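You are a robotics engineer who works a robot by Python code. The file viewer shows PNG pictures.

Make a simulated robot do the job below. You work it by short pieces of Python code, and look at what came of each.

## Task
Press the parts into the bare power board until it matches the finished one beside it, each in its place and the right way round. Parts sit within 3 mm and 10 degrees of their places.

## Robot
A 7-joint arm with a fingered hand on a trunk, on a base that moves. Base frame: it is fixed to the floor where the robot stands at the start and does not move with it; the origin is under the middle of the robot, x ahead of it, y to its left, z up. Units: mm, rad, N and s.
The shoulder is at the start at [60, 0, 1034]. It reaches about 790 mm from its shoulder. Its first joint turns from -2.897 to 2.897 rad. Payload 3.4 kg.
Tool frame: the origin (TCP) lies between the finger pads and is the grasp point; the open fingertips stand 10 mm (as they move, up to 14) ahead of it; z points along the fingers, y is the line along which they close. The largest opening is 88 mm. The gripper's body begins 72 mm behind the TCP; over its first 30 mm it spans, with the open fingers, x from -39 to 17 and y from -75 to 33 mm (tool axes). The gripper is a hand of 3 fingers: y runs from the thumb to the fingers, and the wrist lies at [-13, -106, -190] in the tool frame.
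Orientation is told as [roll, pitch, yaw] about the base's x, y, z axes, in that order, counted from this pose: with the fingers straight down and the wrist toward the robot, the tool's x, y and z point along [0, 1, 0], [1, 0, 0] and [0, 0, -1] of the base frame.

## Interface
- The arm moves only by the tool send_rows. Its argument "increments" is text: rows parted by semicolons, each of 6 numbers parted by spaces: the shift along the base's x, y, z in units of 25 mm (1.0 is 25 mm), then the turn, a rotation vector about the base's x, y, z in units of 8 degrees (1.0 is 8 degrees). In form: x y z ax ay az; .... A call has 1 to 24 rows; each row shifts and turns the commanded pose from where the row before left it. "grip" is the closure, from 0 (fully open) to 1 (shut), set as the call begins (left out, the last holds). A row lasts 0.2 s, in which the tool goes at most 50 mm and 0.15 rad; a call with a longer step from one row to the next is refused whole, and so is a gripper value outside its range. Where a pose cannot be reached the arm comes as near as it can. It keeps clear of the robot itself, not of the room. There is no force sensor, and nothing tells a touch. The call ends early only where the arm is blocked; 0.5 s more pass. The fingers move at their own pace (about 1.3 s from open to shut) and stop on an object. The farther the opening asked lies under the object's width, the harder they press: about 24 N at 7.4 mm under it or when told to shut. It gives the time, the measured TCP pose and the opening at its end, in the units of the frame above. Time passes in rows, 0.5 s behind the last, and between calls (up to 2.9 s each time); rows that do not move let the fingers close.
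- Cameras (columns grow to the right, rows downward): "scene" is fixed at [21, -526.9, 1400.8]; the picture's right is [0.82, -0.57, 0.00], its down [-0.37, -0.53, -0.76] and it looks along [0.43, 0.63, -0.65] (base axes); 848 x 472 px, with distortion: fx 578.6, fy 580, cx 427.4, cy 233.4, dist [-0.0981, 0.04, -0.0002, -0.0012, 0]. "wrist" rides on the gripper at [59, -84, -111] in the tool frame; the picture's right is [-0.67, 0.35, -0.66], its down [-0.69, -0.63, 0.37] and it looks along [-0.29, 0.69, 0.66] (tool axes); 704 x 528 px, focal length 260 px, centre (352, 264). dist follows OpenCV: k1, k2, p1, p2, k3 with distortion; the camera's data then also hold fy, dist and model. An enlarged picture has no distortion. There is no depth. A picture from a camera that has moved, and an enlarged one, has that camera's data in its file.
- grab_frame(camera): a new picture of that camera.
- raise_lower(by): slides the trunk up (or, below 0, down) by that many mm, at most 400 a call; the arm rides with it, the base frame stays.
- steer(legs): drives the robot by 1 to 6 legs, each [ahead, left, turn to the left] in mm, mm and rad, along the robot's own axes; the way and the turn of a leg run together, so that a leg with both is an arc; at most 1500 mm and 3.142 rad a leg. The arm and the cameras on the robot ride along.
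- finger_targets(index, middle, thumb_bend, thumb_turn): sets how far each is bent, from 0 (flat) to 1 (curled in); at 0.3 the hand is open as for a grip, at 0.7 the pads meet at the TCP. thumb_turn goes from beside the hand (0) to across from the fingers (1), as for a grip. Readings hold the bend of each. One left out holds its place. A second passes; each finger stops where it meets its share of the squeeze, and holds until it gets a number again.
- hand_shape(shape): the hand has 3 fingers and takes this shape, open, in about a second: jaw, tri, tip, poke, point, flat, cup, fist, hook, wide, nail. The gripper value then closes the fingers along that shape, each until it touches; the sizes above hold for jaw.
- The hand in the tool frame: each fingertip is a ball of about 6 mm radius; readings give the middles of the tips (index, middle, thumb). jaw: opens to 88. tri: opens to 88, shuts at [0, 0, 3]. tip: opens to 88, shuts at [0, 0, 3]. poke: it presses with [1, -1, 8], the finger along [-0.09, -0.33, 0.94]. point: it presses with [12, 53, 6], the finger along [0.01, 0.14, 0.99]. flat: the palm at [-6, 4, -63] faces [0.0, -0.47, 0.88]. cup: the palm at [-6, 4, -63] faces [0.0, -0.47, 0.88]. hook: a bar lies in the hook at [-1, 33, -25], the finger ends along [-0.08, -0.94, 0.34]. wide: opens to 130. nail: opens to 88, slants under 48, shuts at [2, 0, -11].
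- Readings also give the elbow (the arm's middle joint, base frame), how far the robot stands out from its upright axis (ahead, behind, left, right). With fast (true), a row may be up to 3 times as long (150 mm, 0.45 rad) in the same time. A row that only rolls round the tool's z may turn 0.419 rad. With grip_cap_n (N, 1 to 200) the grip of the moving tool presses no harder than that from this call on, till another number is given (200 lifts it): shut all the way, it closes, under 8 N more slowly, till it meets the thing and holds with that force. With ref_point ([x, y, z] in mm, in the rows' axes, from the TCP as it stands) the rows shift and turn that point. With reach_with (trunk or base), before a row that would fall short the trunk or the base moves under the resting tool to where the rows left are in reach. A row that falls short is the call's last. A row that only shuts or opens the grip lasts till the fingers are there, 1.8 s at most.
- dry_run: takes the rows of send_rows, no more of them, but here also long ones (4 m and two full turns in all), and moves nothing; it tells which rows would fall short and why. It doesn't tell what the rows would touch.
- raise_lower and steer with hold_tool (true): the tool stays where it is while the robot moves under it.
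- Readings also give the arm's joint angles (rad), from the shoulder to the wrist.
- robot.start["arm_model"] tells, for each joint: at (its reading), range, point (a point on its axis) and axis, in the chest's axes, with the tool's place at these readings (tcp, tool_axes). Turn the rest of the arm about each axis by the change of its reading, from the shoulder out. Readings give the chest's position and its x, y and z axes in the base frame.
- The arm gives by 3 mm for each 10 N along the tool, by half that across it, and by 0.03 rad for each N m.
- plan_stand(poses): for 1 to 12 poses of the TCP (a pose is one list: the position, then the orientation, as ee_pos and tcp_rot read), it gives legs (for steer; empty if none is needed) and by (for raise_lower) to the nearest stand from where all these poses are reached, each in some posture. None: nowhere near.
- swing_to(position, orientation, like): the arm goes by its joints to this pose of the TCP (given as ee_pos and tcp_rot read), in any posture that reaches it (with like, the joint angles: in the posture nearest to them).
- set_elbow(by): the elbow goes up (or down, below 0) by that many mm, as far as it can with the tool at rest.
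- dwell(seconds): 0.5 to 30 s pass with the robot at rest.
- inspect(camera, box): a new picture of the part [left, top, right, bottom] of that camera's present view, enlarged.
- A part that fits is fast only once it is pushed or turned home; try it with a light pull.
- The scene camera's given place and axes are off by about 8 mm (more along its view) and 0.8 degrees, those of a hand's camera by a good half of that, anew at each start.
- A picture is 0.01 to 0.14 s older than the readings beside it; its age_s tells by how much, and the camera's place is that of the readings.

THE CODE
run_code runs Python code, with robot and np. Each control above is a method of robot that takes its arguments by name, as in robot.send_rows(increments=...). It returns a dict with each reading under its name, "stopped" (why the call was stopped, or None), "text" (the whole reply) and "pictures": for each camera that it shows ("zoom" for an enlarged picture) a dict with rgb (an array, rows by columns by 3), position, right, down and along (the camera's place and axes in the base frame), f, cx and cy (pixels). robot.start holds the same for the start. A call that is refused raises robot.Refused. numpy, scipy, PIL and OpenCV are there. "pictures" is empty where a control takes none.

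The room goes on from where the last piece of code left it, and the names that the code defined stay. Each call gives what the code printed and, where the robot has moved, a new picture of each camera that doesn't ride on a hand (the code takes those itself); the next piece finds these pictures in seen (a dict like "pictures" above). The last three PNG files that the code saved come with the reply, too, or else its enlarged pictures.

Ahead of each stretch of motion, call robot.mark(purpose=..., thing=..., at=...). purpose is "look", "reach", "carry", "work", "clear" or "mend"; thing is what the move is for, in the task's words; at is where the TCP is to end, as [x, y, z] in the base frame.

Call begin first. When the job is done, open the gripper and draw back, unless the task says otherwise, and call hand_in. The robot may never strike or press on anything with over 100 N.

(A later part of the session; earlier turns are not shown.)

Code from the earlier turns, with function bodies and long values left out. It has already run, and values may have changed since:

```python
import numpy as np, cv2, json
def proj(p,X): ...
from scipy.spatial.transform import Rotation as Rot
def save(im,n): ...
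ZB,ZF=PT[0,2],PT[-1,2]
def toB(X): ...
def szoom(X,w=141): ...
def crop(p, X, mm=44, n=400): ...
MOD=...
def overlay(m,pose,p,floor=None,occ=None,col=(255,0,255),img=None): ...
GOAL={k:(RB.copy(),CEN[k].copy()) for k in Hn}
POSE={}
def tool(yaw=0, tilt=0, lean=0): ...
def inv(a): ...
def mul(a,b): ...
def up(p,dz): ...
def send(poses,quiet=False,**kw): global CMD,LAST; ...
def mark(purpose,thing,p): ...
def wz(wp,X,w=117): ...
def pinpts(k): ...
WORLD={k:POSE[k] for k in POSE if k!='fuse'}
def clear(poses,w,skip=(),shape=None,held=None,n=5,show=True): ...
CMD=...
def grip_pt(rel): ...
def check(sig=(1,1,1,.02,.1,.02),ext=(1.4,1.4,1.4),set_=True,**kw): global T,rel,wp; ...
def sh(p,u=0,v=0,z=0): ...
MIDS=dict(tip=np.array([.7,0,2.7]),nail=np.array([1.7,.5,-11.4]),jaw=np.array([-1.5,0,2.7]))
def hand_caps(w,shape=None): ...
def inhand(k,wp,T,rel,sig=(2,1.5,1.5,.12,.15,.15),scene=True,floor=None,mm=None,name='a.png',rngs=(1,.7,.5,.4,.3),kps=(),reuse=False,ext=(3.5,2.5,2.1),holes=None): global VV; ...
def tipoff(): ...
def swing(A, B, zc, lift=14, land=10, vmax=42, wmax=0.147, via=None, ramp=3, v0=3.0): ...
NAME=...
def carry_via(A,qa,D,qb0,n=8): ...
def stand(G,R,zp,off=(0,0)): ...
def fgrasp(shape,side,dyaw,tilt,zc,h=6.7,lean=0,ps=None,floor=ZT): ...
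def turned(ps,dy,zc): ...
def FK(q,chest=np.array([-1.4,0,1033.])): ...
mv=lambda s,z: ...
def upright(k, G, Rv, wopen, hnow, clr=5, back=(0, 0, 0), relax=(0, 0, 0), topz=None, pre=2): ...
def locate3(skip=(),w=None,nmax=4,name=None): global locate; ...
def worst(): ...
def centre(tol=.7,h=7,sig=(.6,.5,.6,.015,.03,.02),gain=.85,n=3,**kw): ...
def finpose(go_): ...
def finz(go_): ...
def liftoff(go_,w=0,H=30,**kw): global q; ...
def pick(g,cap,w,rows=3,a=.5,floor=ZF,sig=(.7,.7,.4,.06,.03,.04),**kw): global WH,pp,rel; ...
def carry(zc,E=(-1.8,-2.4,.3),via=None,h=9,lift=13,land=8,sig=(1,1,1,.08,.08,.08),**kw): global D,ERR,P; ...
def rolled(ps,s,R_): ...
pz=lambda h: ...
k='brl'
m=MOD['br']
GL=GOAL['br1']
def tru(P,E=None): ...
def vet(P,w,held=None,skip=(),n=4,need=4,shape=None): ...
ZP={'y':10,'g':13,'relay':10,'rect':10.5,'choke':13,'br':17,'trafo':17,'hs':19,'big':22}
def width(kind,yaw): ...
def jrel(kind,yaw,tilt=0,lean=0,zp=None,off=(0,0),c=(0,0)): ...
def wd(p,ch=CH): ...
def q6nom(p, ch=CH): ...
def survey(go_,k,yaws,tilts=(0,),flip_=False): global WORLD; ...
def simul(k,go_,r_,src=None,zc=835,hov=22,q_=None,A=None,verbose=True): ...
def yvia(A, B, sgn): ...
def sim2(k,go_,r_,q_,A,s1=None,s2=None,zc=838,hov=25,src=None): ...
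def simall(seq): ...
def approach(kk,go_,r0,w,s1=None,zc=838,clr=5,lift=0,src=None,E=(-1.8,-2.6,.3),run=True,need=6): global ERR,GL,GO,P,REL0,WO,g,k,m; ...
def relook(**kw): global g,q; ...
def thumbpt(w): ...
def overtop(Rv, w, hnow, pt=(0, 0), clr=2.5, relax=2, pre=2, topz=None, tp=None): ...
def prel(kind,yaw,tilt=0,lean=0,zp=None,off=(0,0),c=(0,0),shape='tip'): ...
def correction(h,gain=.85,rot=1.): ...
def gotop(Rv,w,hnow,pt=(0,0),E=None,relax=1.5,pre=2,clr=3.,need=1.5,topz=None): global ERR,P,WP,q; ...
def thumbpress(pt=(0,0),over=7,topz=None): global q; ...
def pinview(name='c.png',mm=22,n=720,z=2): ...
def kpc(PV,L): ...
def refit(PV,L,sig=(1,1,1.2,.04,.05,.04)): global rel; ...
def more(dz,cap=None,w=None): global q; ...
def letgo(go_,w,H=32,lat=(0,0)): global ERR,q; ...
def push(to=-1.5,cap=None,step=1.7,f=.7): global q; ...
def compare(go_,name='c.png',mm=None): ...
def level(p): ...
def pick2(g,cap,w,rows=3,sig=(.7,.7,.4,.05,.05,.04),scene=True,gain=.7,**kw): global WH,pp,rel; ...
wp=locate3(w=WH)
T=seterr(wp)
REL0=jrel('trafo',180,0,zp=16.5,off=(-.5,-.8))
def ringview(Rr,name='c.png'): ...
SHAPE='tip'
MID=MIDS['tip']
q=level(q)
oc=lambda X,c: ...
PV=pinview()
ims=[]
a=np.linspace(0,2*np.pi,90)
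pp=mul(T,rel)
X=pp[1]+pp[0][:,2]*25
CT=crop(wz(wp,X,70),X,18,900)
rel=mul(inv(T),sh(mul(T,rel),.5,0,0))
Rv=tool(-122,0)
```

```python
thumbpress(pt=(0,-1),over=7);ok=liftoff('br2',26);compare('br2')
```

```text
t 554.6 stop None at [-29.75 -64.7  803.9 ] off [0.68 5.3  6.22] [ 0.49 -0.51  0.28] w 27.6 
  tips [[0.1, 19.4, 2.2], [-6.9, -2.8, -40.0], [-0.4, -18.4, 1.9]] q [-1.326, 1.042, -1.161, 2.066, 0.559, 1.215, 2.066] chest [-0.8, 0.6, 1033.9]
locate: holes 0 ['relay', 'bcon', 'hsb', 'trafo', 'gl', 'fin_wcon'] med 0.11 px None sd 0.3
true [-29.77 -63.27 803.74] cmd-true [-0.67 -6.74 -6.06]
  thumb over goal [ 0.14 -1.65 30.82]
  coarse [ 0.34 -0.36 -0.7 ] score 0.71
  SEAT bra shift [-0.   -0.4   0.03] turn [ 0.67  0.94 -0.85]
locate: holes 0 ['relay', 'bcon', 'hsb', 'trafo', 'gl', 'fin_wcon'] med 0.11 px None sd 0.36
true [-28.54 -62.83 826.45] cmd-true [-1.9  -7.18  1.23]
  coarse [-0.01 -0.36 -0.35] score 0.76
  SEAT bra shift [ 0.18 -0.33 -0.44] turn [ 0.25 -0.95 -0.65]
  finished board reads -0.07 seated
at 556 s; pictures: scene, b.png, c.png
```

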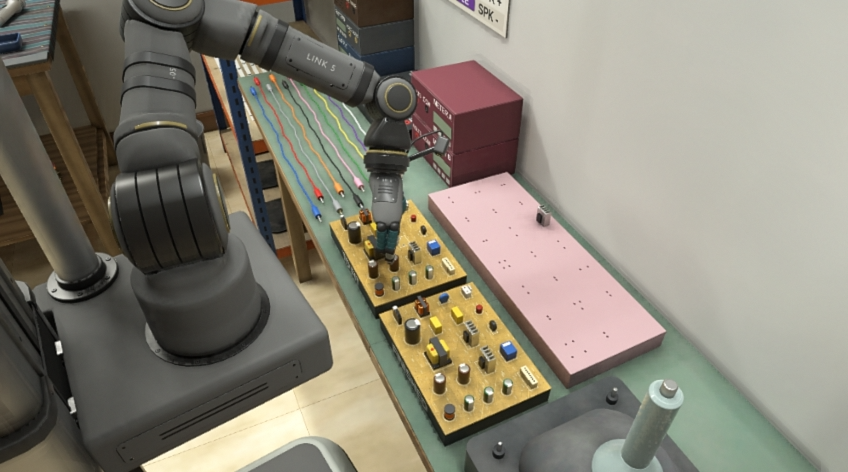

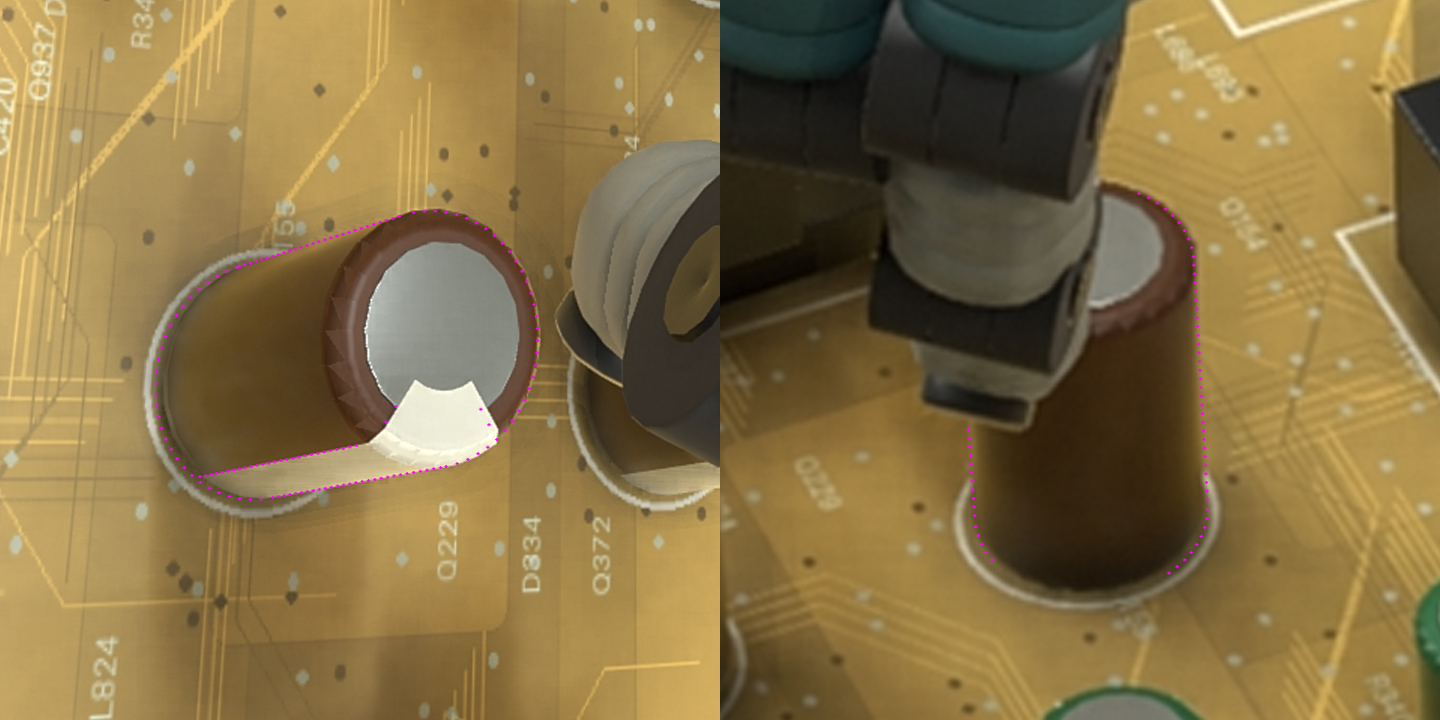

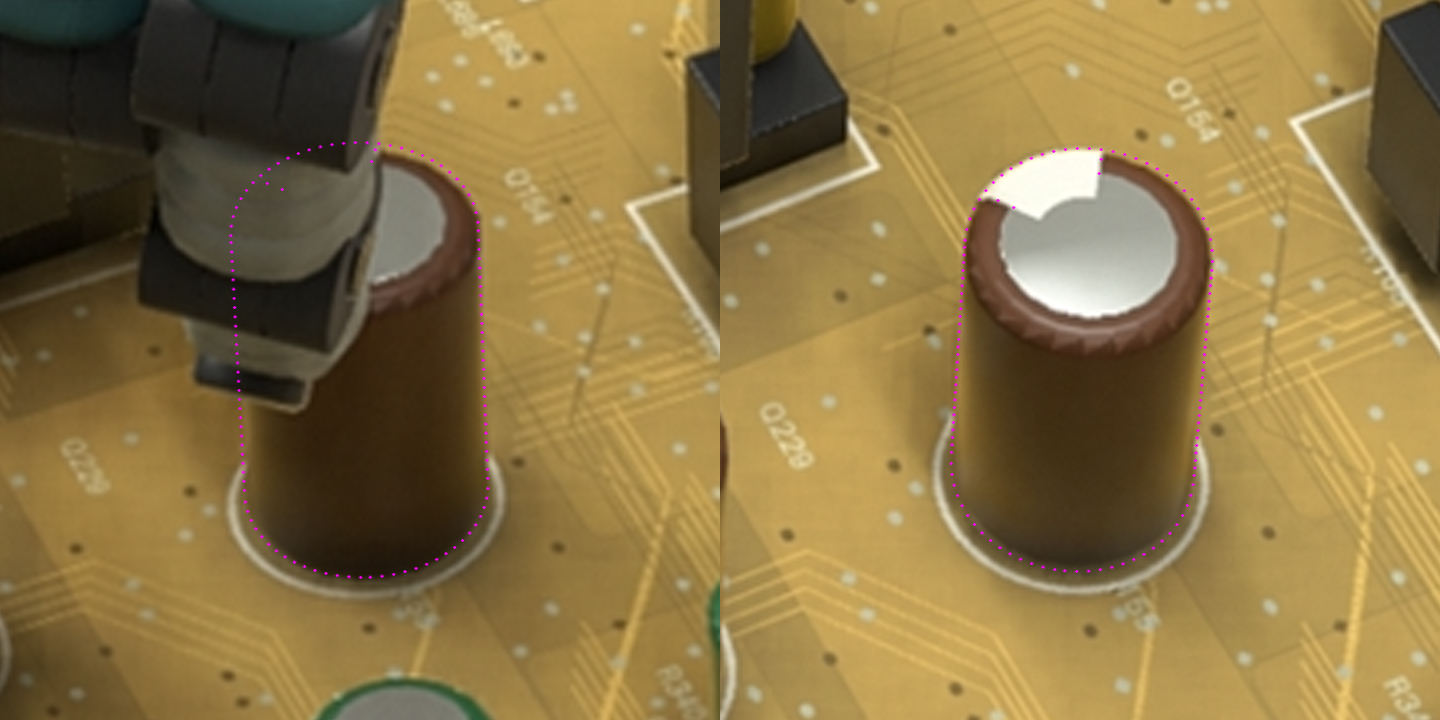

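```python
print({g_:toB(GOAL[g_][1])[:2].round(1).tolist() for g_ in GOAL})
print(MOD['hs']); print(pinpts('hsa')); print(SHAPE,MIDS,ZP)
k='hsa';m=MOD['hs'];GL=GOAL['hs1']
for yaw,tilt in[(0,14),(0,16),(0,20),(0,10),(180,0)]:
    for zp in(15,17):
        r0=jrel('hs',yaw,tilt,zp=zp,c=(2.2,0),off=(0,-.8));Pq=mul(GL,inv(r0))
        print(yaw,tilt,zp,[clear([Pq,up(Pq,10),up(Pq,20)],w,skip=('hsa',),n=4,show=False,shape='jaw') for w in(17,25)])
compare('hs1')
X=POSE['hsa'][1]+[0,0,12];c=crop(szoom(X),X,50,720);save(overlay(m,POSE['hsa'],c,ZF,None),'a.png')
```

```text
{'wcon': [56.2, 88.5], 'bdisc': [19.2, 89.4], 'choke': [-17.8, 86.4], 'fuse': [57.2, 50.5], 'y2': [21.2, 51.5], 'rect': [-56.7, 87.3], 'y1': [-14.8, 47.4], 'ntc': [58.2, 12.5], 'hs1': [16.2, 8.5], 'big': [-51.8, 45.4], 'relay': [54.2, -35.9], 'trafo': [-34.8, -0.6], 'hs2': [14.2, -39.5], 'bcon': [57.2, -82.4], 'br2': [-19.8, -45.5], 'br1': [-54.7, -45.6], 'g3': [22.2, -85.4], 'g2': [-5.8, -85.5], 'g1': [-33.7, -85.5], 'ind': [-60.7, -85.5]}
[{'t': 'box', 'lo': array([ -1.5, -12. ,   0. ]), 'hi': array([ 1.5, 12. , 28. ]), 'r': 0.1, 'draw': True}, {'t': 'box', 'lo': array([-6., -5.,  5.]), 'hi': array([-1.5,  5. , 20. ]), 'r': 0.3, 'draw': True}, {'t': 'box', 'lo': array([  1.5, -12. ,   0. ]), 'hi': array([ 10.4, -10.6,  28. ]), 'r': 0.1, 'draw': True}, {'t': 'box', 'lo': array([ 1.5 , -6.35,  0.  ]), 'hi': array([10.4 , -4.95, 28.  ]), 'r': 0.1, 'draw': True}, {'t': 'box', 'lo': array([ 1.5, -0.7,  0. ]), 'hi': array([10.4,  0.7, 28. ]), 'r': 0.1, 'draw': True}, {'t': 'box', 'lo': array([1.5 , 4.95, 0.  ]), 'hi': array([10.4 ,  6.35, 28.  ]), 'r': 0.1, 'draw': True}, {'t': 'box', 'lo': array([ 1.5, 10.6,  0. ]), 'hi': array([10.4, 12. , 28. ]), 'r': 0.1, 'draw': True}, {'t': 'cyl', 'c': array([ 0.,  9., -6.]),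 'ax': array([0., 0., 1.]), 'R': 0.6, 'h': 6.0, 'r': 0.0, 'pin': True, 'draw': True}, {'t': 'cyl', 'c': array([ 0., -9., -6.]), 'ax': array([0., 0., 1.]), 'R': 0.6, 'h': 6.0, 'r': 0.0, 'pin': True, 'draw': True}]
[[ 0.  9. -6.]
 [ 0. -9. -6.]]
tip {'tip': array([0.7, 0. , 2.7]), 'nail': array([  1.7,   0.5, -11.4]), 'jaw': array([-1.5,  0. ,  2.7])} {'y': 10, 'g': 13, 'relay': 10, 'rect': 10.5, 'choke': 13, 'br': 17, 'trafo': 17, 'hs': 19, 'big': 22}
0 14 15 [[('board', (7.8, 'f', 0)), ('ntc', (11.2, 'f', 0)), ('trafo', (13.0, 'f', 0)), ('yl', (20.5, 'f', 0))], [('board', (7.8, 'f', 0)), ('ntc', (8.7, 'f', 0)), ('trafo', (10.5, 'f', 0)), ('yl', (19.6, 'f', 0))]]
0 14 17 [[('board', (9.8, 'f', 0)), ('ntc', (12.5, 'f', 0)), ('trafo', (13.9, 'f', 0)), ('ya', (21.1, 'f', 0))], [('board', (9.8, 'f', 0)), ('ntc', (9.8, 'f', 0)), ('trafo', (11.3, 'f', 0)), ('yl', (20.4, 'f', 0))]]
0 16 15 [[('board', (7.6, 'f', 0)), ('ntc', (11.1, 'f', 0)), ('trafo', (13.1, 'f', 0)), ('yl', (20.0, 'f', 0))], [('board', (7.6, 'f', 0)), ('ntc', (8.5, 'f', 0)), ('trafo', (10.6, 'f', 0)), ('yl', (19.1, 'f', 0))]]
0 16 17 [[('board', (9.6, 'f', 0)), ('ntc', (12.3, 'f', 0)), ('trafo', (14.0, 'f', 0)), ('yl', (21.0, 'f', 0))], [('board', (9.6, 'f', 0)), ('ntc', (9.7, 'f', 0)), ('trafo', (11.4, 'f', 0)), ('yl', (20.0, 'f', 0))]]
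0 20 15 [[('board', (7.2, 'f', 0)), ('ntc', (10.9, 'f', 0)), ('trafo', (13.4, 'f', 0)), ('yl', (19.0, 'f', 0))], [('board', (7.2, 'f', 0)), ('ntc', (8.3, 'f', 0)), ('trafo', (10.9, 'f', 0)), ('yl', (18.2, 'f', 0))]]
0 20 17 [[('board', (9.2, 'f', 0)), ('ntc', (12.0, 'f', 0)), ('trafo', (14.2, 'f', 0)), ('yl', (20.0, 'f', 0))], [('board', (9.2, 'f', 0)), ('ntc', (9.4, 'f', 0)), ('trafo', (11.6, 'f', 0)), ('yl', (19.2, 'f', 0))]]
0 10 15 [[('board', (8.1, 'f', 0)), ('ntc', (11.5, 'f', 0)), ('trafo', (12.8, 'f', 0)), ('ya', (21.1, 'f', 0))], [('board', (8.1, 'f', 0)), ('ntc', (8.9, 'f', 0)), ('trafo', (10.3, 'f', 0)), ('yl', (20.3, 'f', 0))]]
0 10 17 [[('board', (10.1, 'f', 0)), ('ntc', (12.7, 'f', 0)), ('trafo', (13.8, 'f', 0)), ('ya', (21.3, 'f', 0))], [('board', (10.1, 'f', 0)), ('ntc', (10.1, 'f', 0)), ('trafo', (11.2, 'f', 0)), ('yl', (21.0, 'f', 0))]]
180 0 15 [[('board', (8.4, 'f', 0)), ('trafo', (10.1, 'f', 0)), ('ntc', (14.5, 'f', 0)), ('yl', (17.5, 'f', 0))], [('trafo', (7.6, 'f', 0)), ('board', (8.4, 'f', 0)), ('ntc', (11.5, 'f', 0)), ('yl', (16.4, 'f', 0))]]
180 0 17 [[('board', (10.4, 'f', 0)), ('trafo', (11.1, 'f', 0)), ('ntc', (15.5, 'f', 0)), ('yl', (18.2, 'f', 0))], [('trafo', (8.5, 'f', 0)), ('board', (10.4, 'f', 0)), ('ntc', (12.5, 'f', 0)), ('yl', (17.0, 'f', 0))]]
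at 556 s; pictures: c.png, a.png
```

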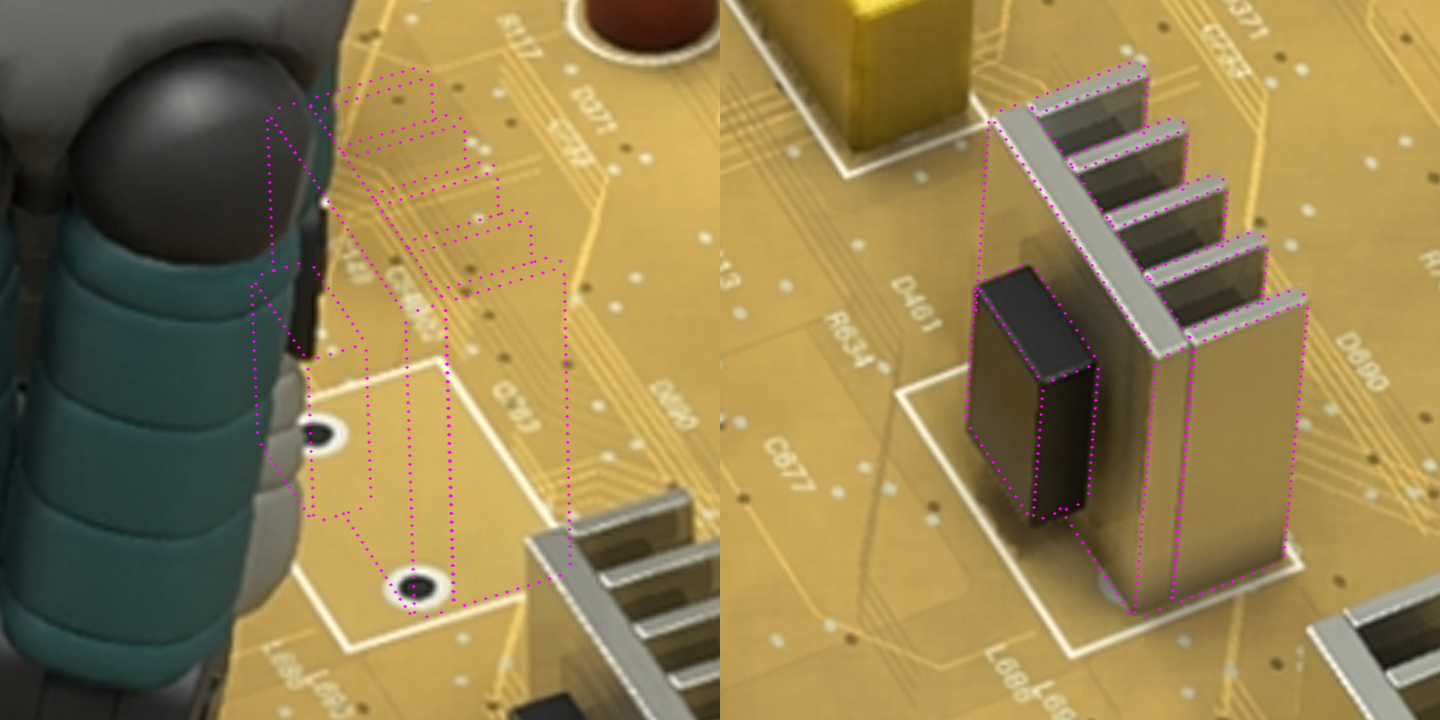

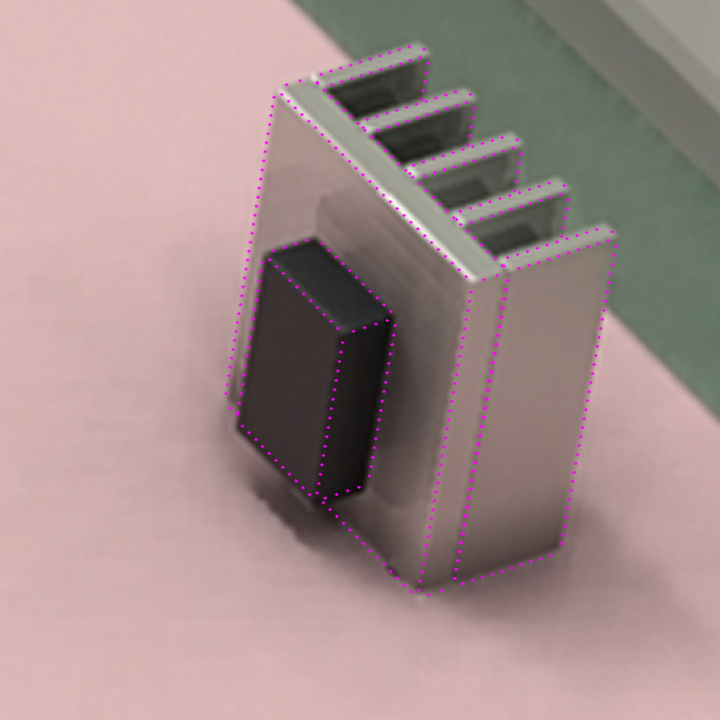

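```python
r0=jrel('hs',0,16,zp=15.5,c=(2.2,0),off=(0,-.8))
C,_=hand_caps(16.4,'jaw');print('thumb pt in part',inv(r0)[0]@np.array([0,-14,3])+inv(r0)[1],'finger',inv(r0)[0]@np.array([0,14,3])+inv(r0)[1])
print(clear(T,88,shape='jaw',show=False))
sv=(SHAPE,MID);SHAPE='jaw';MID=MIDS['jaw'];ok=approach('hsa','hs1',r0,29,zc=845,run=False);print(ok)
```

```text
thumb pt in part [-11.     1.36  14.8 ] finger [17.    1.36 14.8 ]
[('hsb', (23.8, 'f', 0)), ('bra', (30.1, 'f', 0)), ('trafo', (30.5, 'f', 0)), ('ind', (32.8, 'f', 0)), ('gb', (34.4, 'f', 0))]
  clear [('hsa', (11.0, 'f', 19)), ('wall', (29.6, 'f', 17)), ('foam', (33.6, 'f', 19)), ('bra', (35.8, 'f', 0))]
   end [-0.53  0.89 -0.59  1.54 -0.06  0.27  0.38] margins [1.49 1.06 1.31 0.49 2.4  0.73 0.97] err 0.0 maxstep 0.15
  rows 20 max step 18.8 0.143 ok
True
at 556 s; pictures: scene
```

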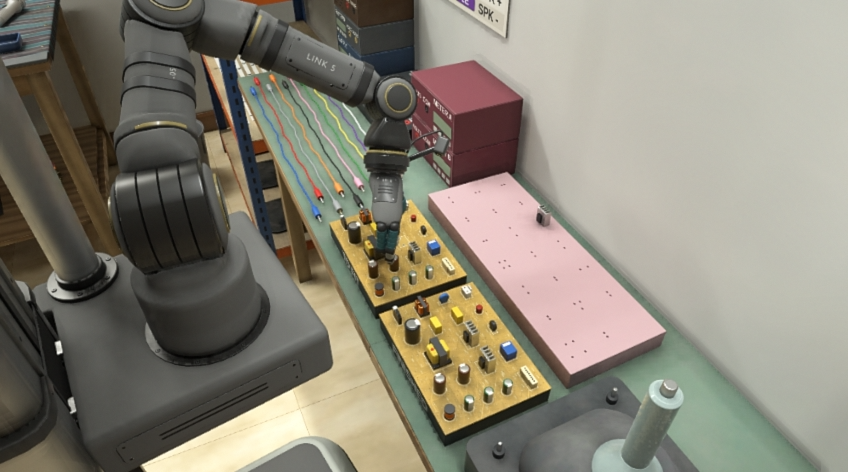

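```python
mark('reach',NAME['hsa'],mul(POSE['hsa'],inv(r0)))
LAST=robot.hand_shape(shape='jaw');k0pose=POSE['hsa']
ok=approach('hsa','hs1',r0,29,zc=845,E=(-1.8,-4.3,.8))
```

```text
clear [('hsa', (11.0, 'f', 19)), ('wall', (29.6, 'f', 17)), ('foam', (33.6, 'f', 19)), ('bra', (35.3, 'f', 0))]
   end [-0.53  0.88 -0.58  1.54 -0.07  0.27  0.37] margins [1.49 1.06 1.31 0.49 2.4  0.73 0.97] err 0.0 maxstep 0.15
  rows 20 max step 18.8 0.143 ok
t 562.1 stop None at [251.55 -49.6  818.5 ] off [ 0.1   5.88 -0.89] [-0.27 -0.06  0.26] w 27.8 
  tips [[5.5, 20.2, 2.7], [-10.0, 20.0, 2.8], [-0.2, -20.6, 3.2]] q [-0.546, 0.894, -0.595, 1.534, -0.054, 0.269, 0.375] chest [0.2, 0.7, 1033.3]
locate: holes 18 [] med None px 0.18 sd 0.07
true [251.34 -49.71 818.28] cmd-true [ 0.11 -5.78  1.11]
  fit shift [-0.05  0.13 -0.  ] turn [0.12 0.13 0.08] med 0.09 n 919 sd [0.04 0.04 0.03] [0.17 0.15 0.18] kp []
  moved [-0.09  0.13 -0.  ] [0.1  0.14 0.08] at [250.16 -53.24 775.41]
  clear [('hsa', (4.2, 'f', 1)), ('foam', (8.1, 'f', 1)), ('wall', (29.6, 'f', 0)), ('bench', (42.9, 'f', 1))]
at 562 s; pictures: scene, a.png
```

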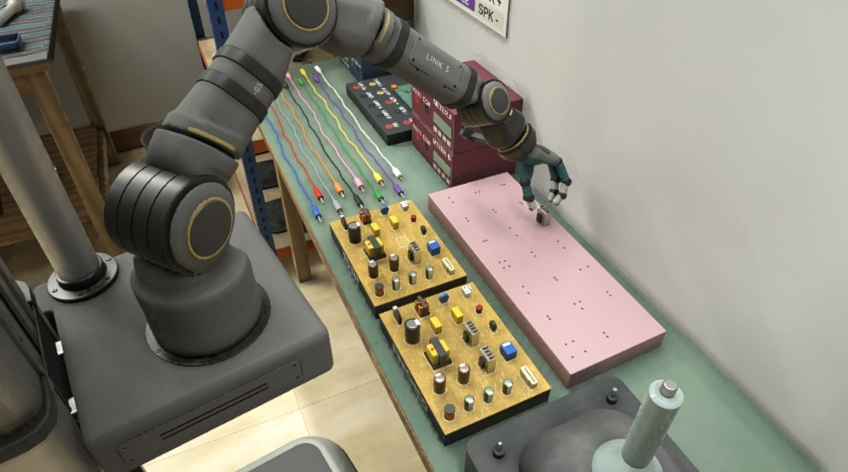

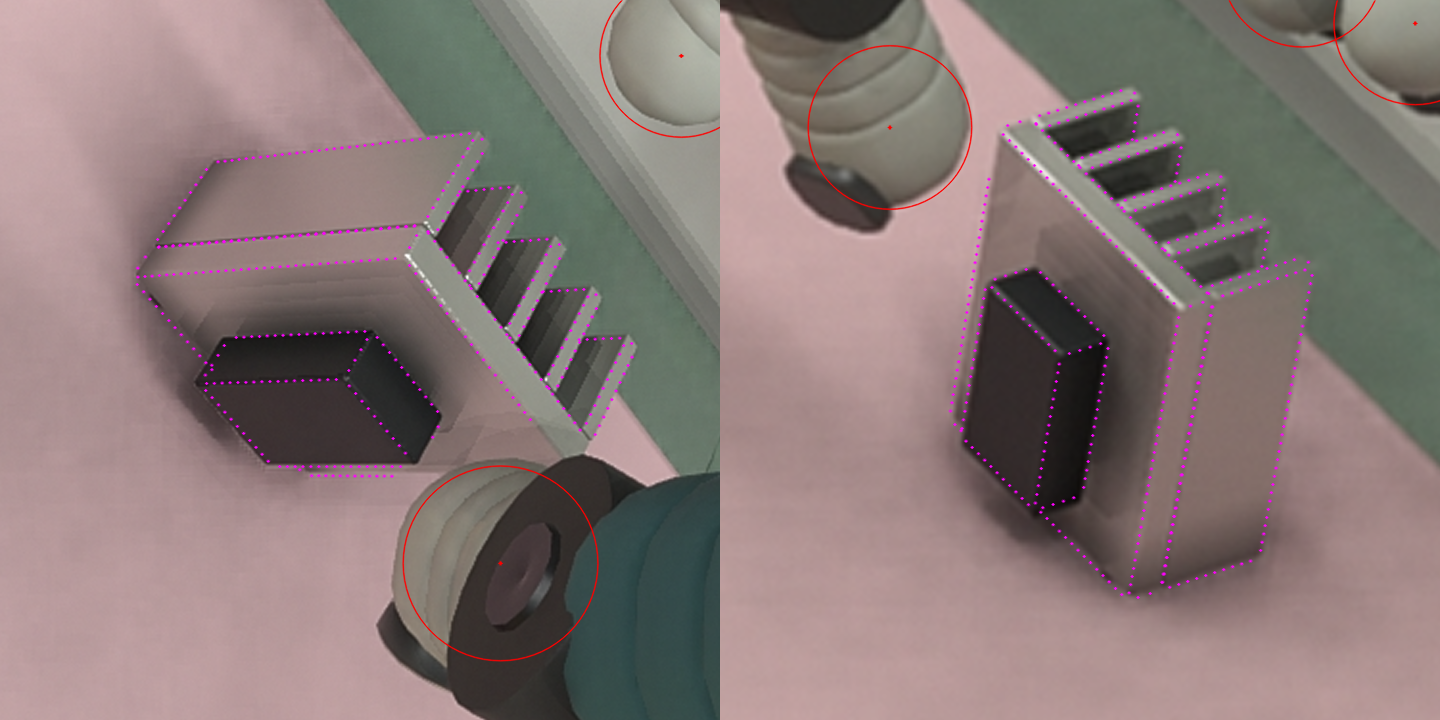

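```python
q=level(q);POSE[k]=q;WORLD[k]=q;g=mul(q,inv(REL0));print(pick2(g,12,16.4))
```

```text
locate: holes 6 [] med None px 1.02 sd 0.08
true [253.66 -51.19 793.85] cmd-true [-0.88 -3.61  1.45]
  off before [ 0.48 -0.13  0.76]
t 564.7 stop None at [252.84 -52.74 794.  ] off [ 0.4   1.97 -0.65] [-0.4  -0.06  0.26] w 11.5 
  tips [[4.8, 12.8, 2.8], [-9.0, 12.1, 3.6], [0.1, -12.6, 3.2]] q [-0.534, 0.958, -0.586, 1.513, -0.044, 0.232, 0.393] chest [0.0, 0.7, 1033.3]
locate: holes 17 [] med None px 0.2 sd 0.06
true [253.03 -50.95 794.16] cmd-true [-0.59 -3.76  0.49]
  off [-0.19 -0.15 -1.06]
  coarse [-0.35 -0.    0.  ] score 0.36
  fit shift [-0.07  0.21 -0.07] turn [-2.42  1.55  0.34] med 0.1 n 585 sd [0.05 0.04 0.05] [0.22 0.26 0.28] kp []
  pinch point in the part [ 2.64  0.14 16.5 ]
   [251.1  -52.86 775.4 ] [ 1.55 -2.42  0.35]
  tips in part [[15.4, 6.0, 13.9], [14.7, -7.3, 17.4], [-10.0, 1.6, 16.1]]
True
at 565 s; pictures: scene, b.png
```

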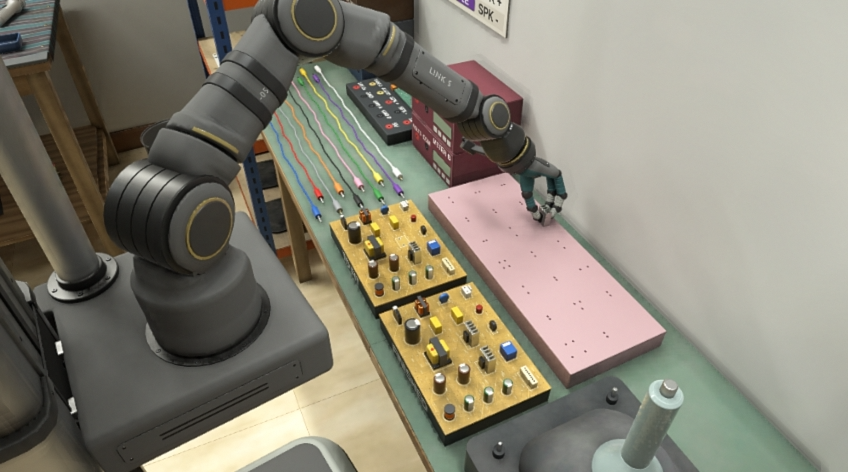

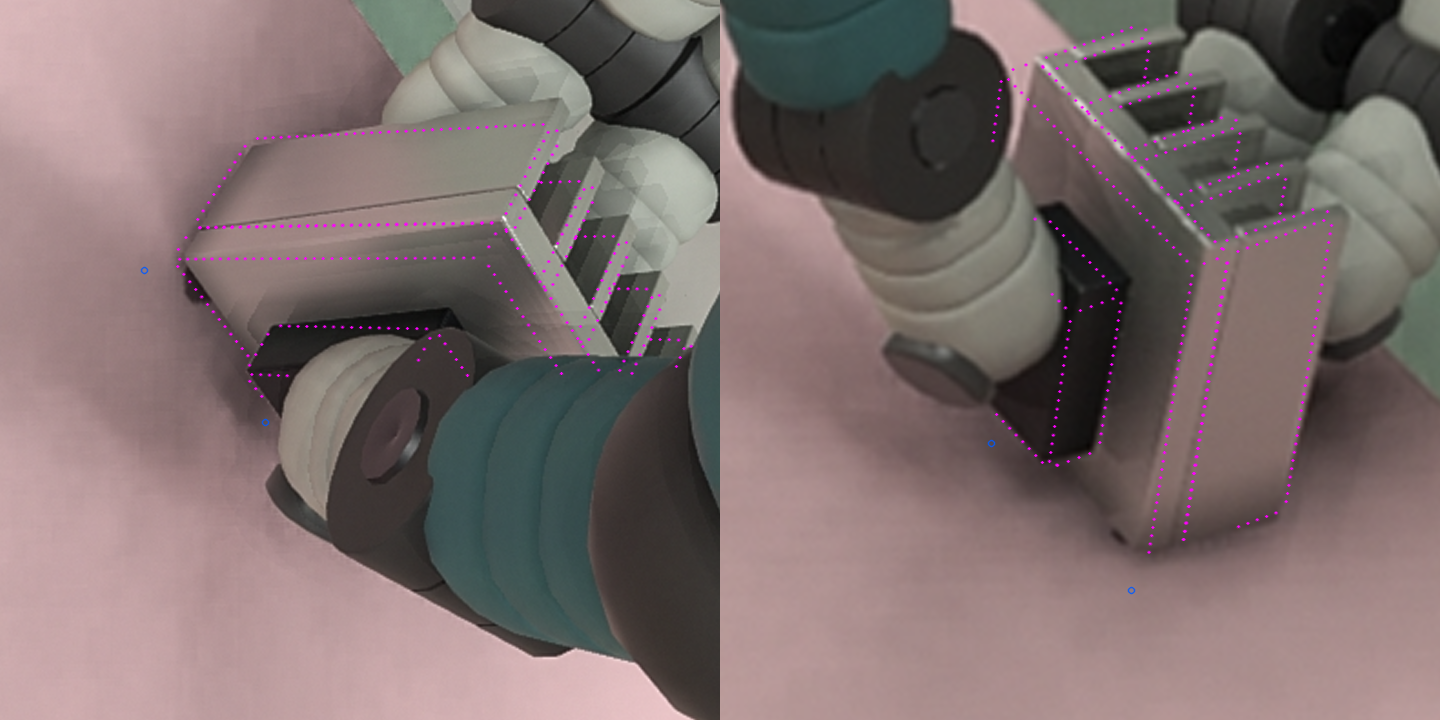

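```python
rel=inhand(k,wp,T,rel,sig=(2,2,1.5,.12,.12,.1),floor=ZF,name='b.png',reuse=True,kps=[(0,(-1.5,12,28),503,220),(0,(10.4,12,28),558,97),(0,(-1.5,12,0),185,258),(1,(-1.5,-12,28),487,250),(1,(10.4,-12,28),630,213),(1,(-1.5,12,28),313,63)])
pp=mul(T,rel);print(toB(pp[1]),np.degrees(Rot.from_matrix(POSE[k][0].T@pp[0]).as_rotvec()));grip_pt(rel)
print('  tips in part',((np.array(LAST['fingertips'])-rel[1])@rel[0]).round(1).tolist())
```

```text
fit shift [-0.34  1.05 -0.23] turn [ 5.91 -1.75  2.18] med 0.07 n 793 sd [0.04 0.03 0.03] [0.16 0.17 0.19] kp [-0.2   0.    0.16  0.12 -0.35  0.07 -0.02 -0.19  0.06  0.11 -0.04 -0.49]
[250.7  -53.44 775.95] [-0.27  2.6  -3.43]
  pinch point in the part [ 1.59  0.34 16.13]
  tips in part [[14.1, 7.1, 14.9], [14.0, -6.4, 17.9], [-11.0, 1.0, 14.6]]
at 565 s; pictures: b.png
```

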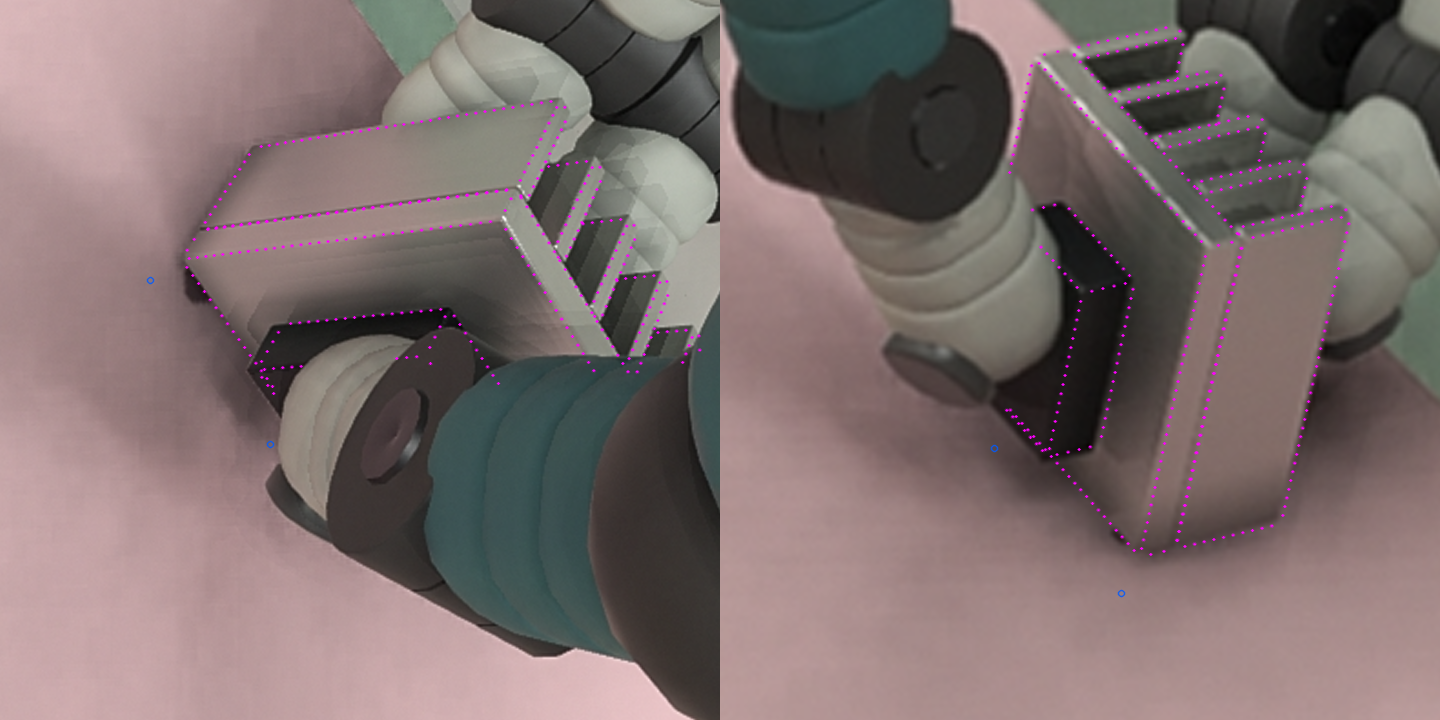

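```python
ok=carry(846,E=(-1.2,-3.8,.8),h=10,lift=13,land=24,sig=(1.5,1.5,1.5,.1,.1,.08))
```

```text
clear [('foam', (-4.2, 'p', 0)), ('board', (3.4, 'p', 15)), ('trafo', (16.1, 'f', 15)), ('ya', (19.8, 'p', 13))]
   end [-1.67  0.8  -1.1   2.43  0.02 -0.    0.81] margins [1.11 1.12 1.32 0.12 2.75 1.76 2.19] err 0.0 maxstep 0.24
  rows 16 max step 40.7 0.013 ok
t 568.3 stop None at [ 17.01  12.35 800.5 ] off [0.63 5.16 0.87] [-0.04 -0.13  0.23] w 10.4 
  tips [[4.8, 12.8, 2.8], [-8.6, 12.2, 3.0], [0.1, -12.6, 3.2]] q [-1.672, 0.806, -1.1, 2.417, 0.03, 0.009, 0.808] chest [-0.5, 0.9, 1033.3]
locate: holes 17 ['rect', 'big', 'choke', 'yl'] med 0.12 px 0.09 sd 0.12
true [ 17.5   13.02 801.  ] cmd-true [-1.12 -5.82 -1.37] [ 0.16  0.03 -0.19] meas-true [-0.49 -0.66 -0.5 ]
  coarse [ 0.   -0.35  0.7 ] score 0.53
  fit shift [-0.28 -0.26  0.47] turn [-1.47 -0.45  1.38] med 0.07 n 785 sd [0.04 0.03 0.04] [0.15 0.18 0.17] kp []
  pinch point in the part [ 1.81  0.76 16.52]
  part from goal: shift [ 0.23  1.48 11.74] turn [-0.46 -1.84 -0.75] pin tips off [[0.54, 1.43, 11.68], [0.3, 1.44, 11.82]]
[ 0.42  1.43 11.75]
at 568 s; pictures: scene, a.png
```

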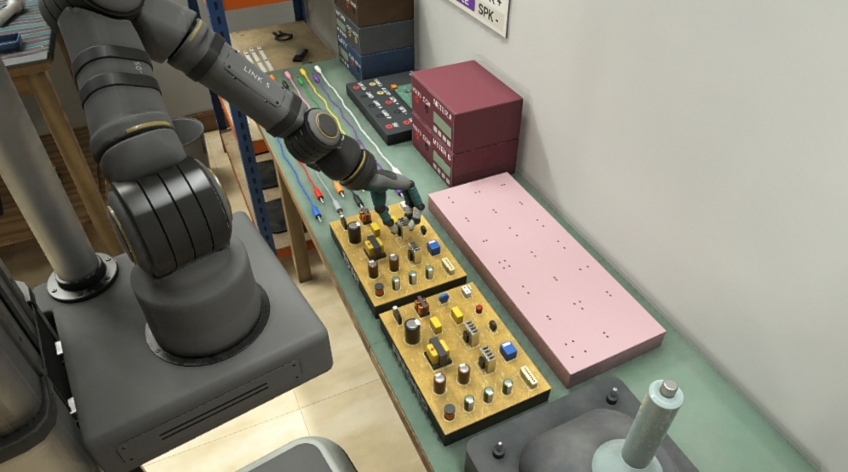

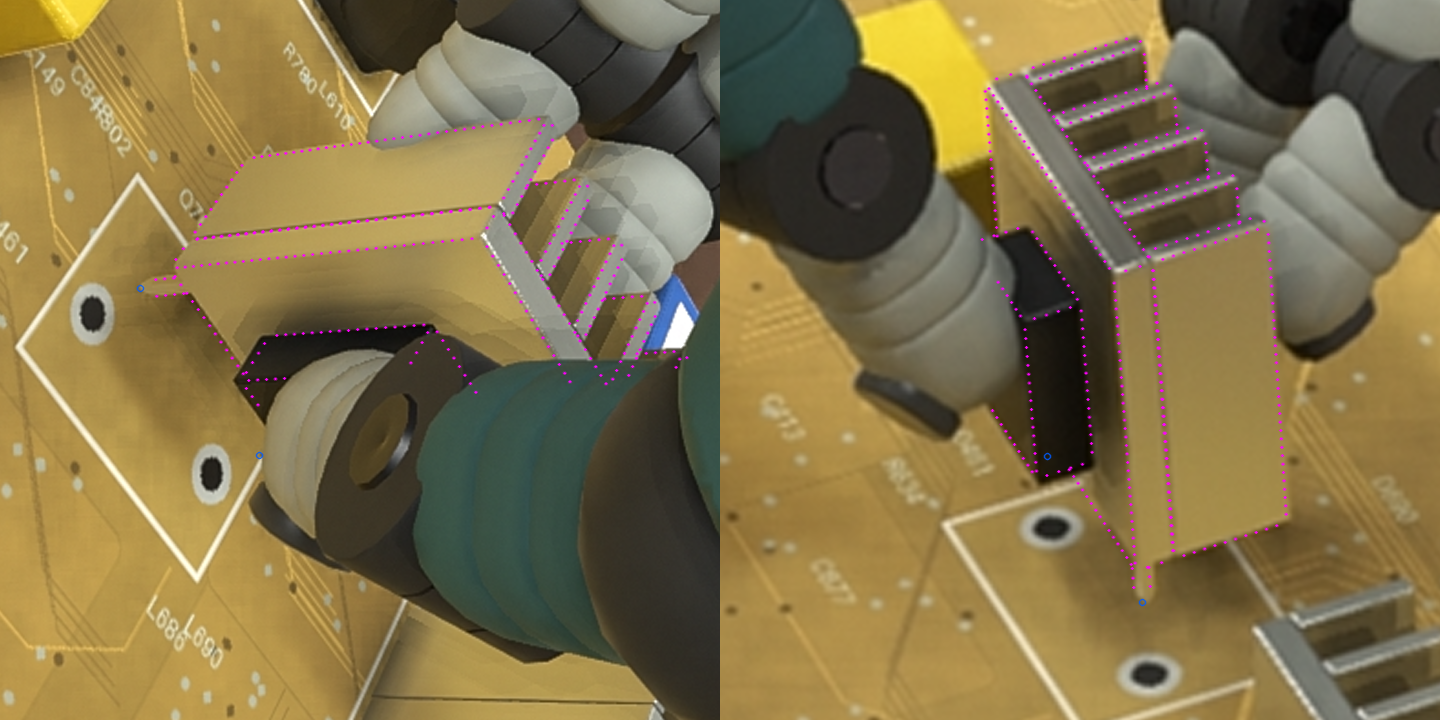

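```python
print(centre(tol=.6,h=7.3,n=2))
```

```text
locate: holes 15 ['rect', 'big', 'choke', 'yl'] med 0.12 px 0.1 sd 0.18
true [ 18.26  12.33 796.1 ] cmd-true [-1.76 -6.47 -0.92] [-0.04  0.22 -0.1 ] meas-true [-1.37 -0.5   0.6 ]
  fit shift [-0.03 -0.17 -0.22] turn [ 1.02 -0.34 -1.34] med 0.06 n 793 sd [0.04 0.02 0.04] [0.13 0.18 0.17] kp []
  pinch point in the part [ 1.99  0.74 16.3 ]
  part from goal: shift [0.15 0.81 7.1 ] turn [-0.44  0.39  0.17] pin tips off [[0.08, 0.77, 7.03], [0.13, 0.77, 7.17]]
   tips [0.11 0.77 7.1 ] worst 0.78
locate: holes 14 ['rect', 'big', 'choke', 'yl'] med 0.12 px 0.1 sd 0.18
true [ 17.67  12.18 795.6 ] cmd-true [-1.27 -6.97 -0.22] [-0.09  0.17 -0.16] meas-true [-0.34 -0.58  0.  ]
  fit shift [-0.03 -0.05  0.01] turn [-1.42  0.48  0.31] med 0.07 n 789 sd [0.04 0.03 0.04] [0.13 0.18 0.17] kp []
  pinch point in the part [ 2.03  0.77 16.3 ]
  part from goal: shift [-0.1   0.81  6.55] turn [ 0.18 -0.98  0.33] pin tips off [[-0.04, 0.83, 6.57], [0.06, 0.83, 6.52]]
   tips [0.01 0.83 6.55] worst 0.83
[0.01 0.83 6.55]
at 570 s; pictures: scene, b.png
```

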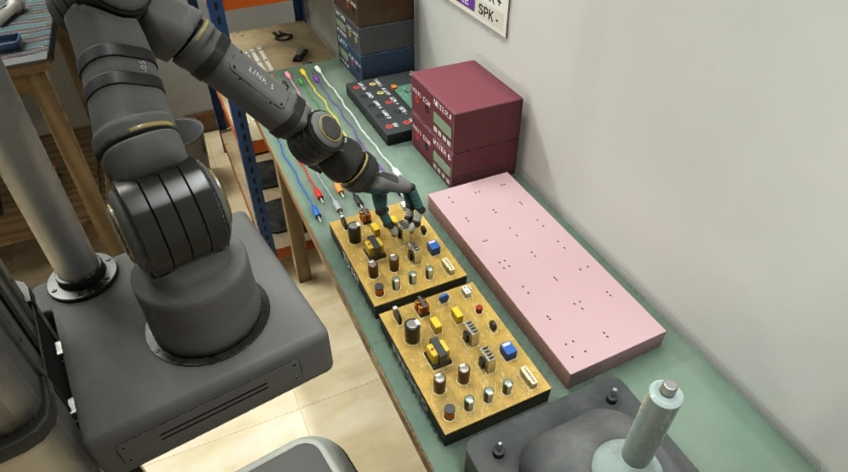

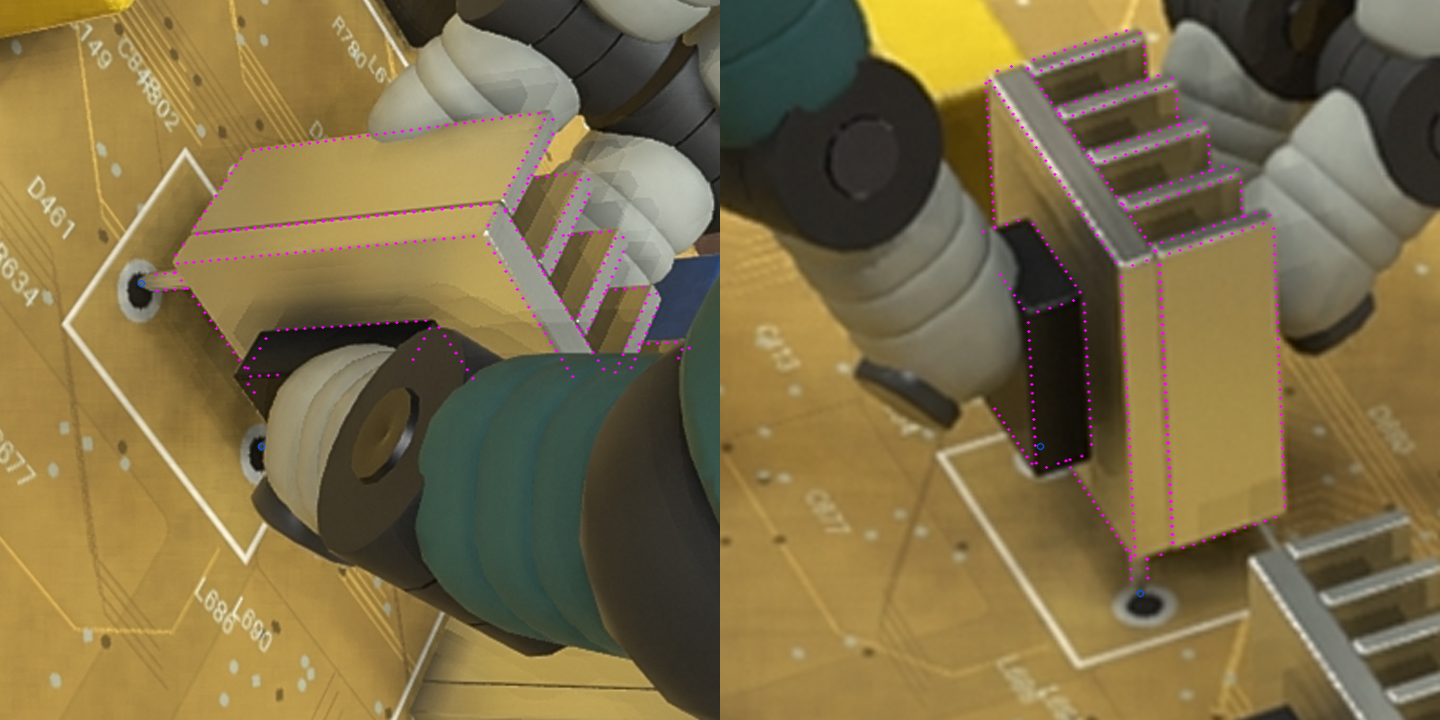

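```python
send([sh(CMD,0,-.7,.15)],quiet=True);check(sig=(.6,.5,.6,.015,.03,.02),ext=None,name='b.png');print(tipoff(),worst())
```

```text
locate: holes 15 ['rect', 'big', 'choke', 'yl'] med 0.12 px 0.11 sd 0.18
true [ 17.14  11.61 795.46] cmd-true [-0.74 -7.1   0.06] [-0.08  0.22 -0.17] meas-true [-0.72 -1.36 -0.06]
  fit shift [-0.03  0.18  0.11] turn [-0.92  0.8   0.38] med 0.06 n 788 sd [0.04 0.02 0.04] [0.13 0.18 0.17] kp []
  pinch point in the part [ 1.85  0.82 16.4 ]
  part from goal: shift [-0.16  0.43  6.28] turn [ 1.03 -1.96  0.23] pin tips off [[0.01, 0.54, 6.45], [0.09, 0.54, 6.13]]
[0.05 0.54 6.29] 0.5489054810727787
at 570 s; pictures: scene, b.png
```

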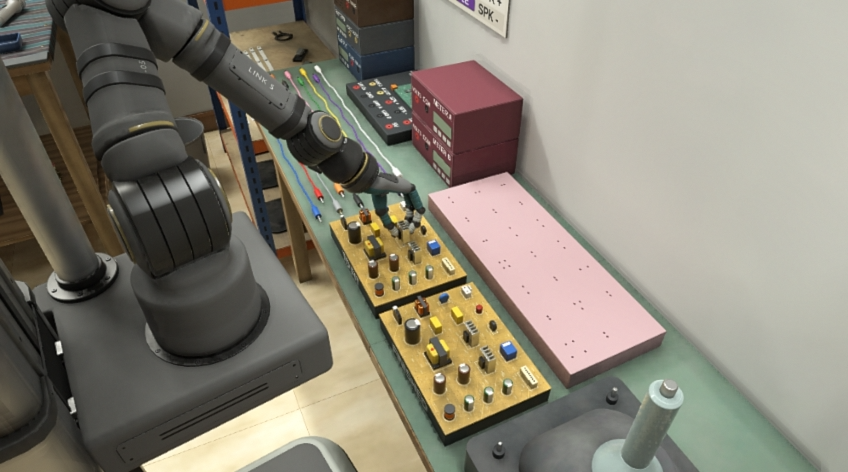

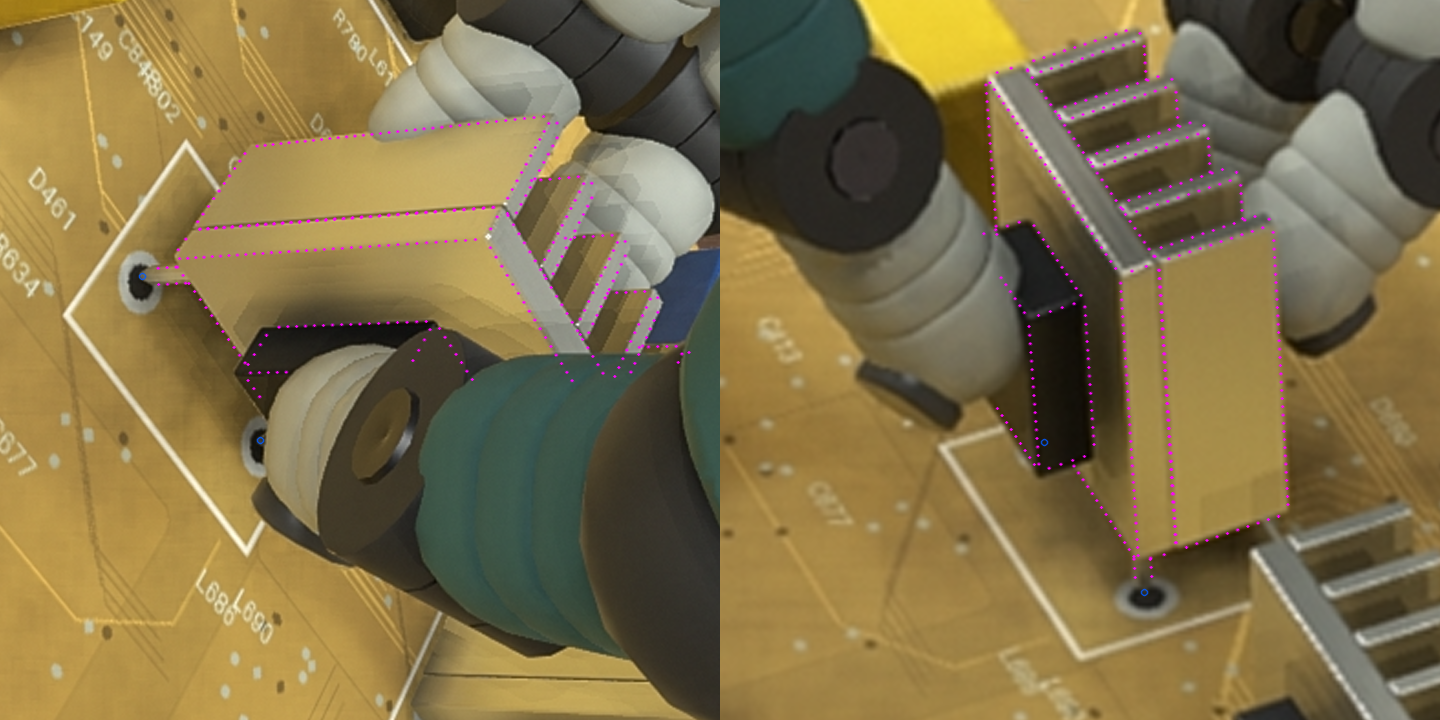

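```python
push(-5,cap=15,f=0)
```

```text
t 571.6 stop None at [ 16.99  10.53 787.6 ] off [0.58 6.02 3.36] [ 0.15 -0.4   0.3 ] w 10.7 
  tips [[2.9, 12.3, 3.0], [-9.5, 11.7, 2.8], [-1.0, -10.7, 3.2]] q [-1.609, 0.822, -1.037, 2.409, 0.037, -0.028, 0.81] chest [-0.5, 1.3, 1033.9]
locate: holes 14 ['rect', 'big', 'choke', 'yl'] med 0.12 px 0.1 sd 0.18
true [ 16.75  11.68 787.27] cmd-true [-0.34 -7.18 -3.03]
  by the hand 0
  coarse [-0.36 -0.01 -1.05] score 0.52
  SEAT hsa shift [-0.24 -0.29 -0.21] turn [ 0.28 -1.58  0.26]
at 572 s; pictures: scene, a.png
```

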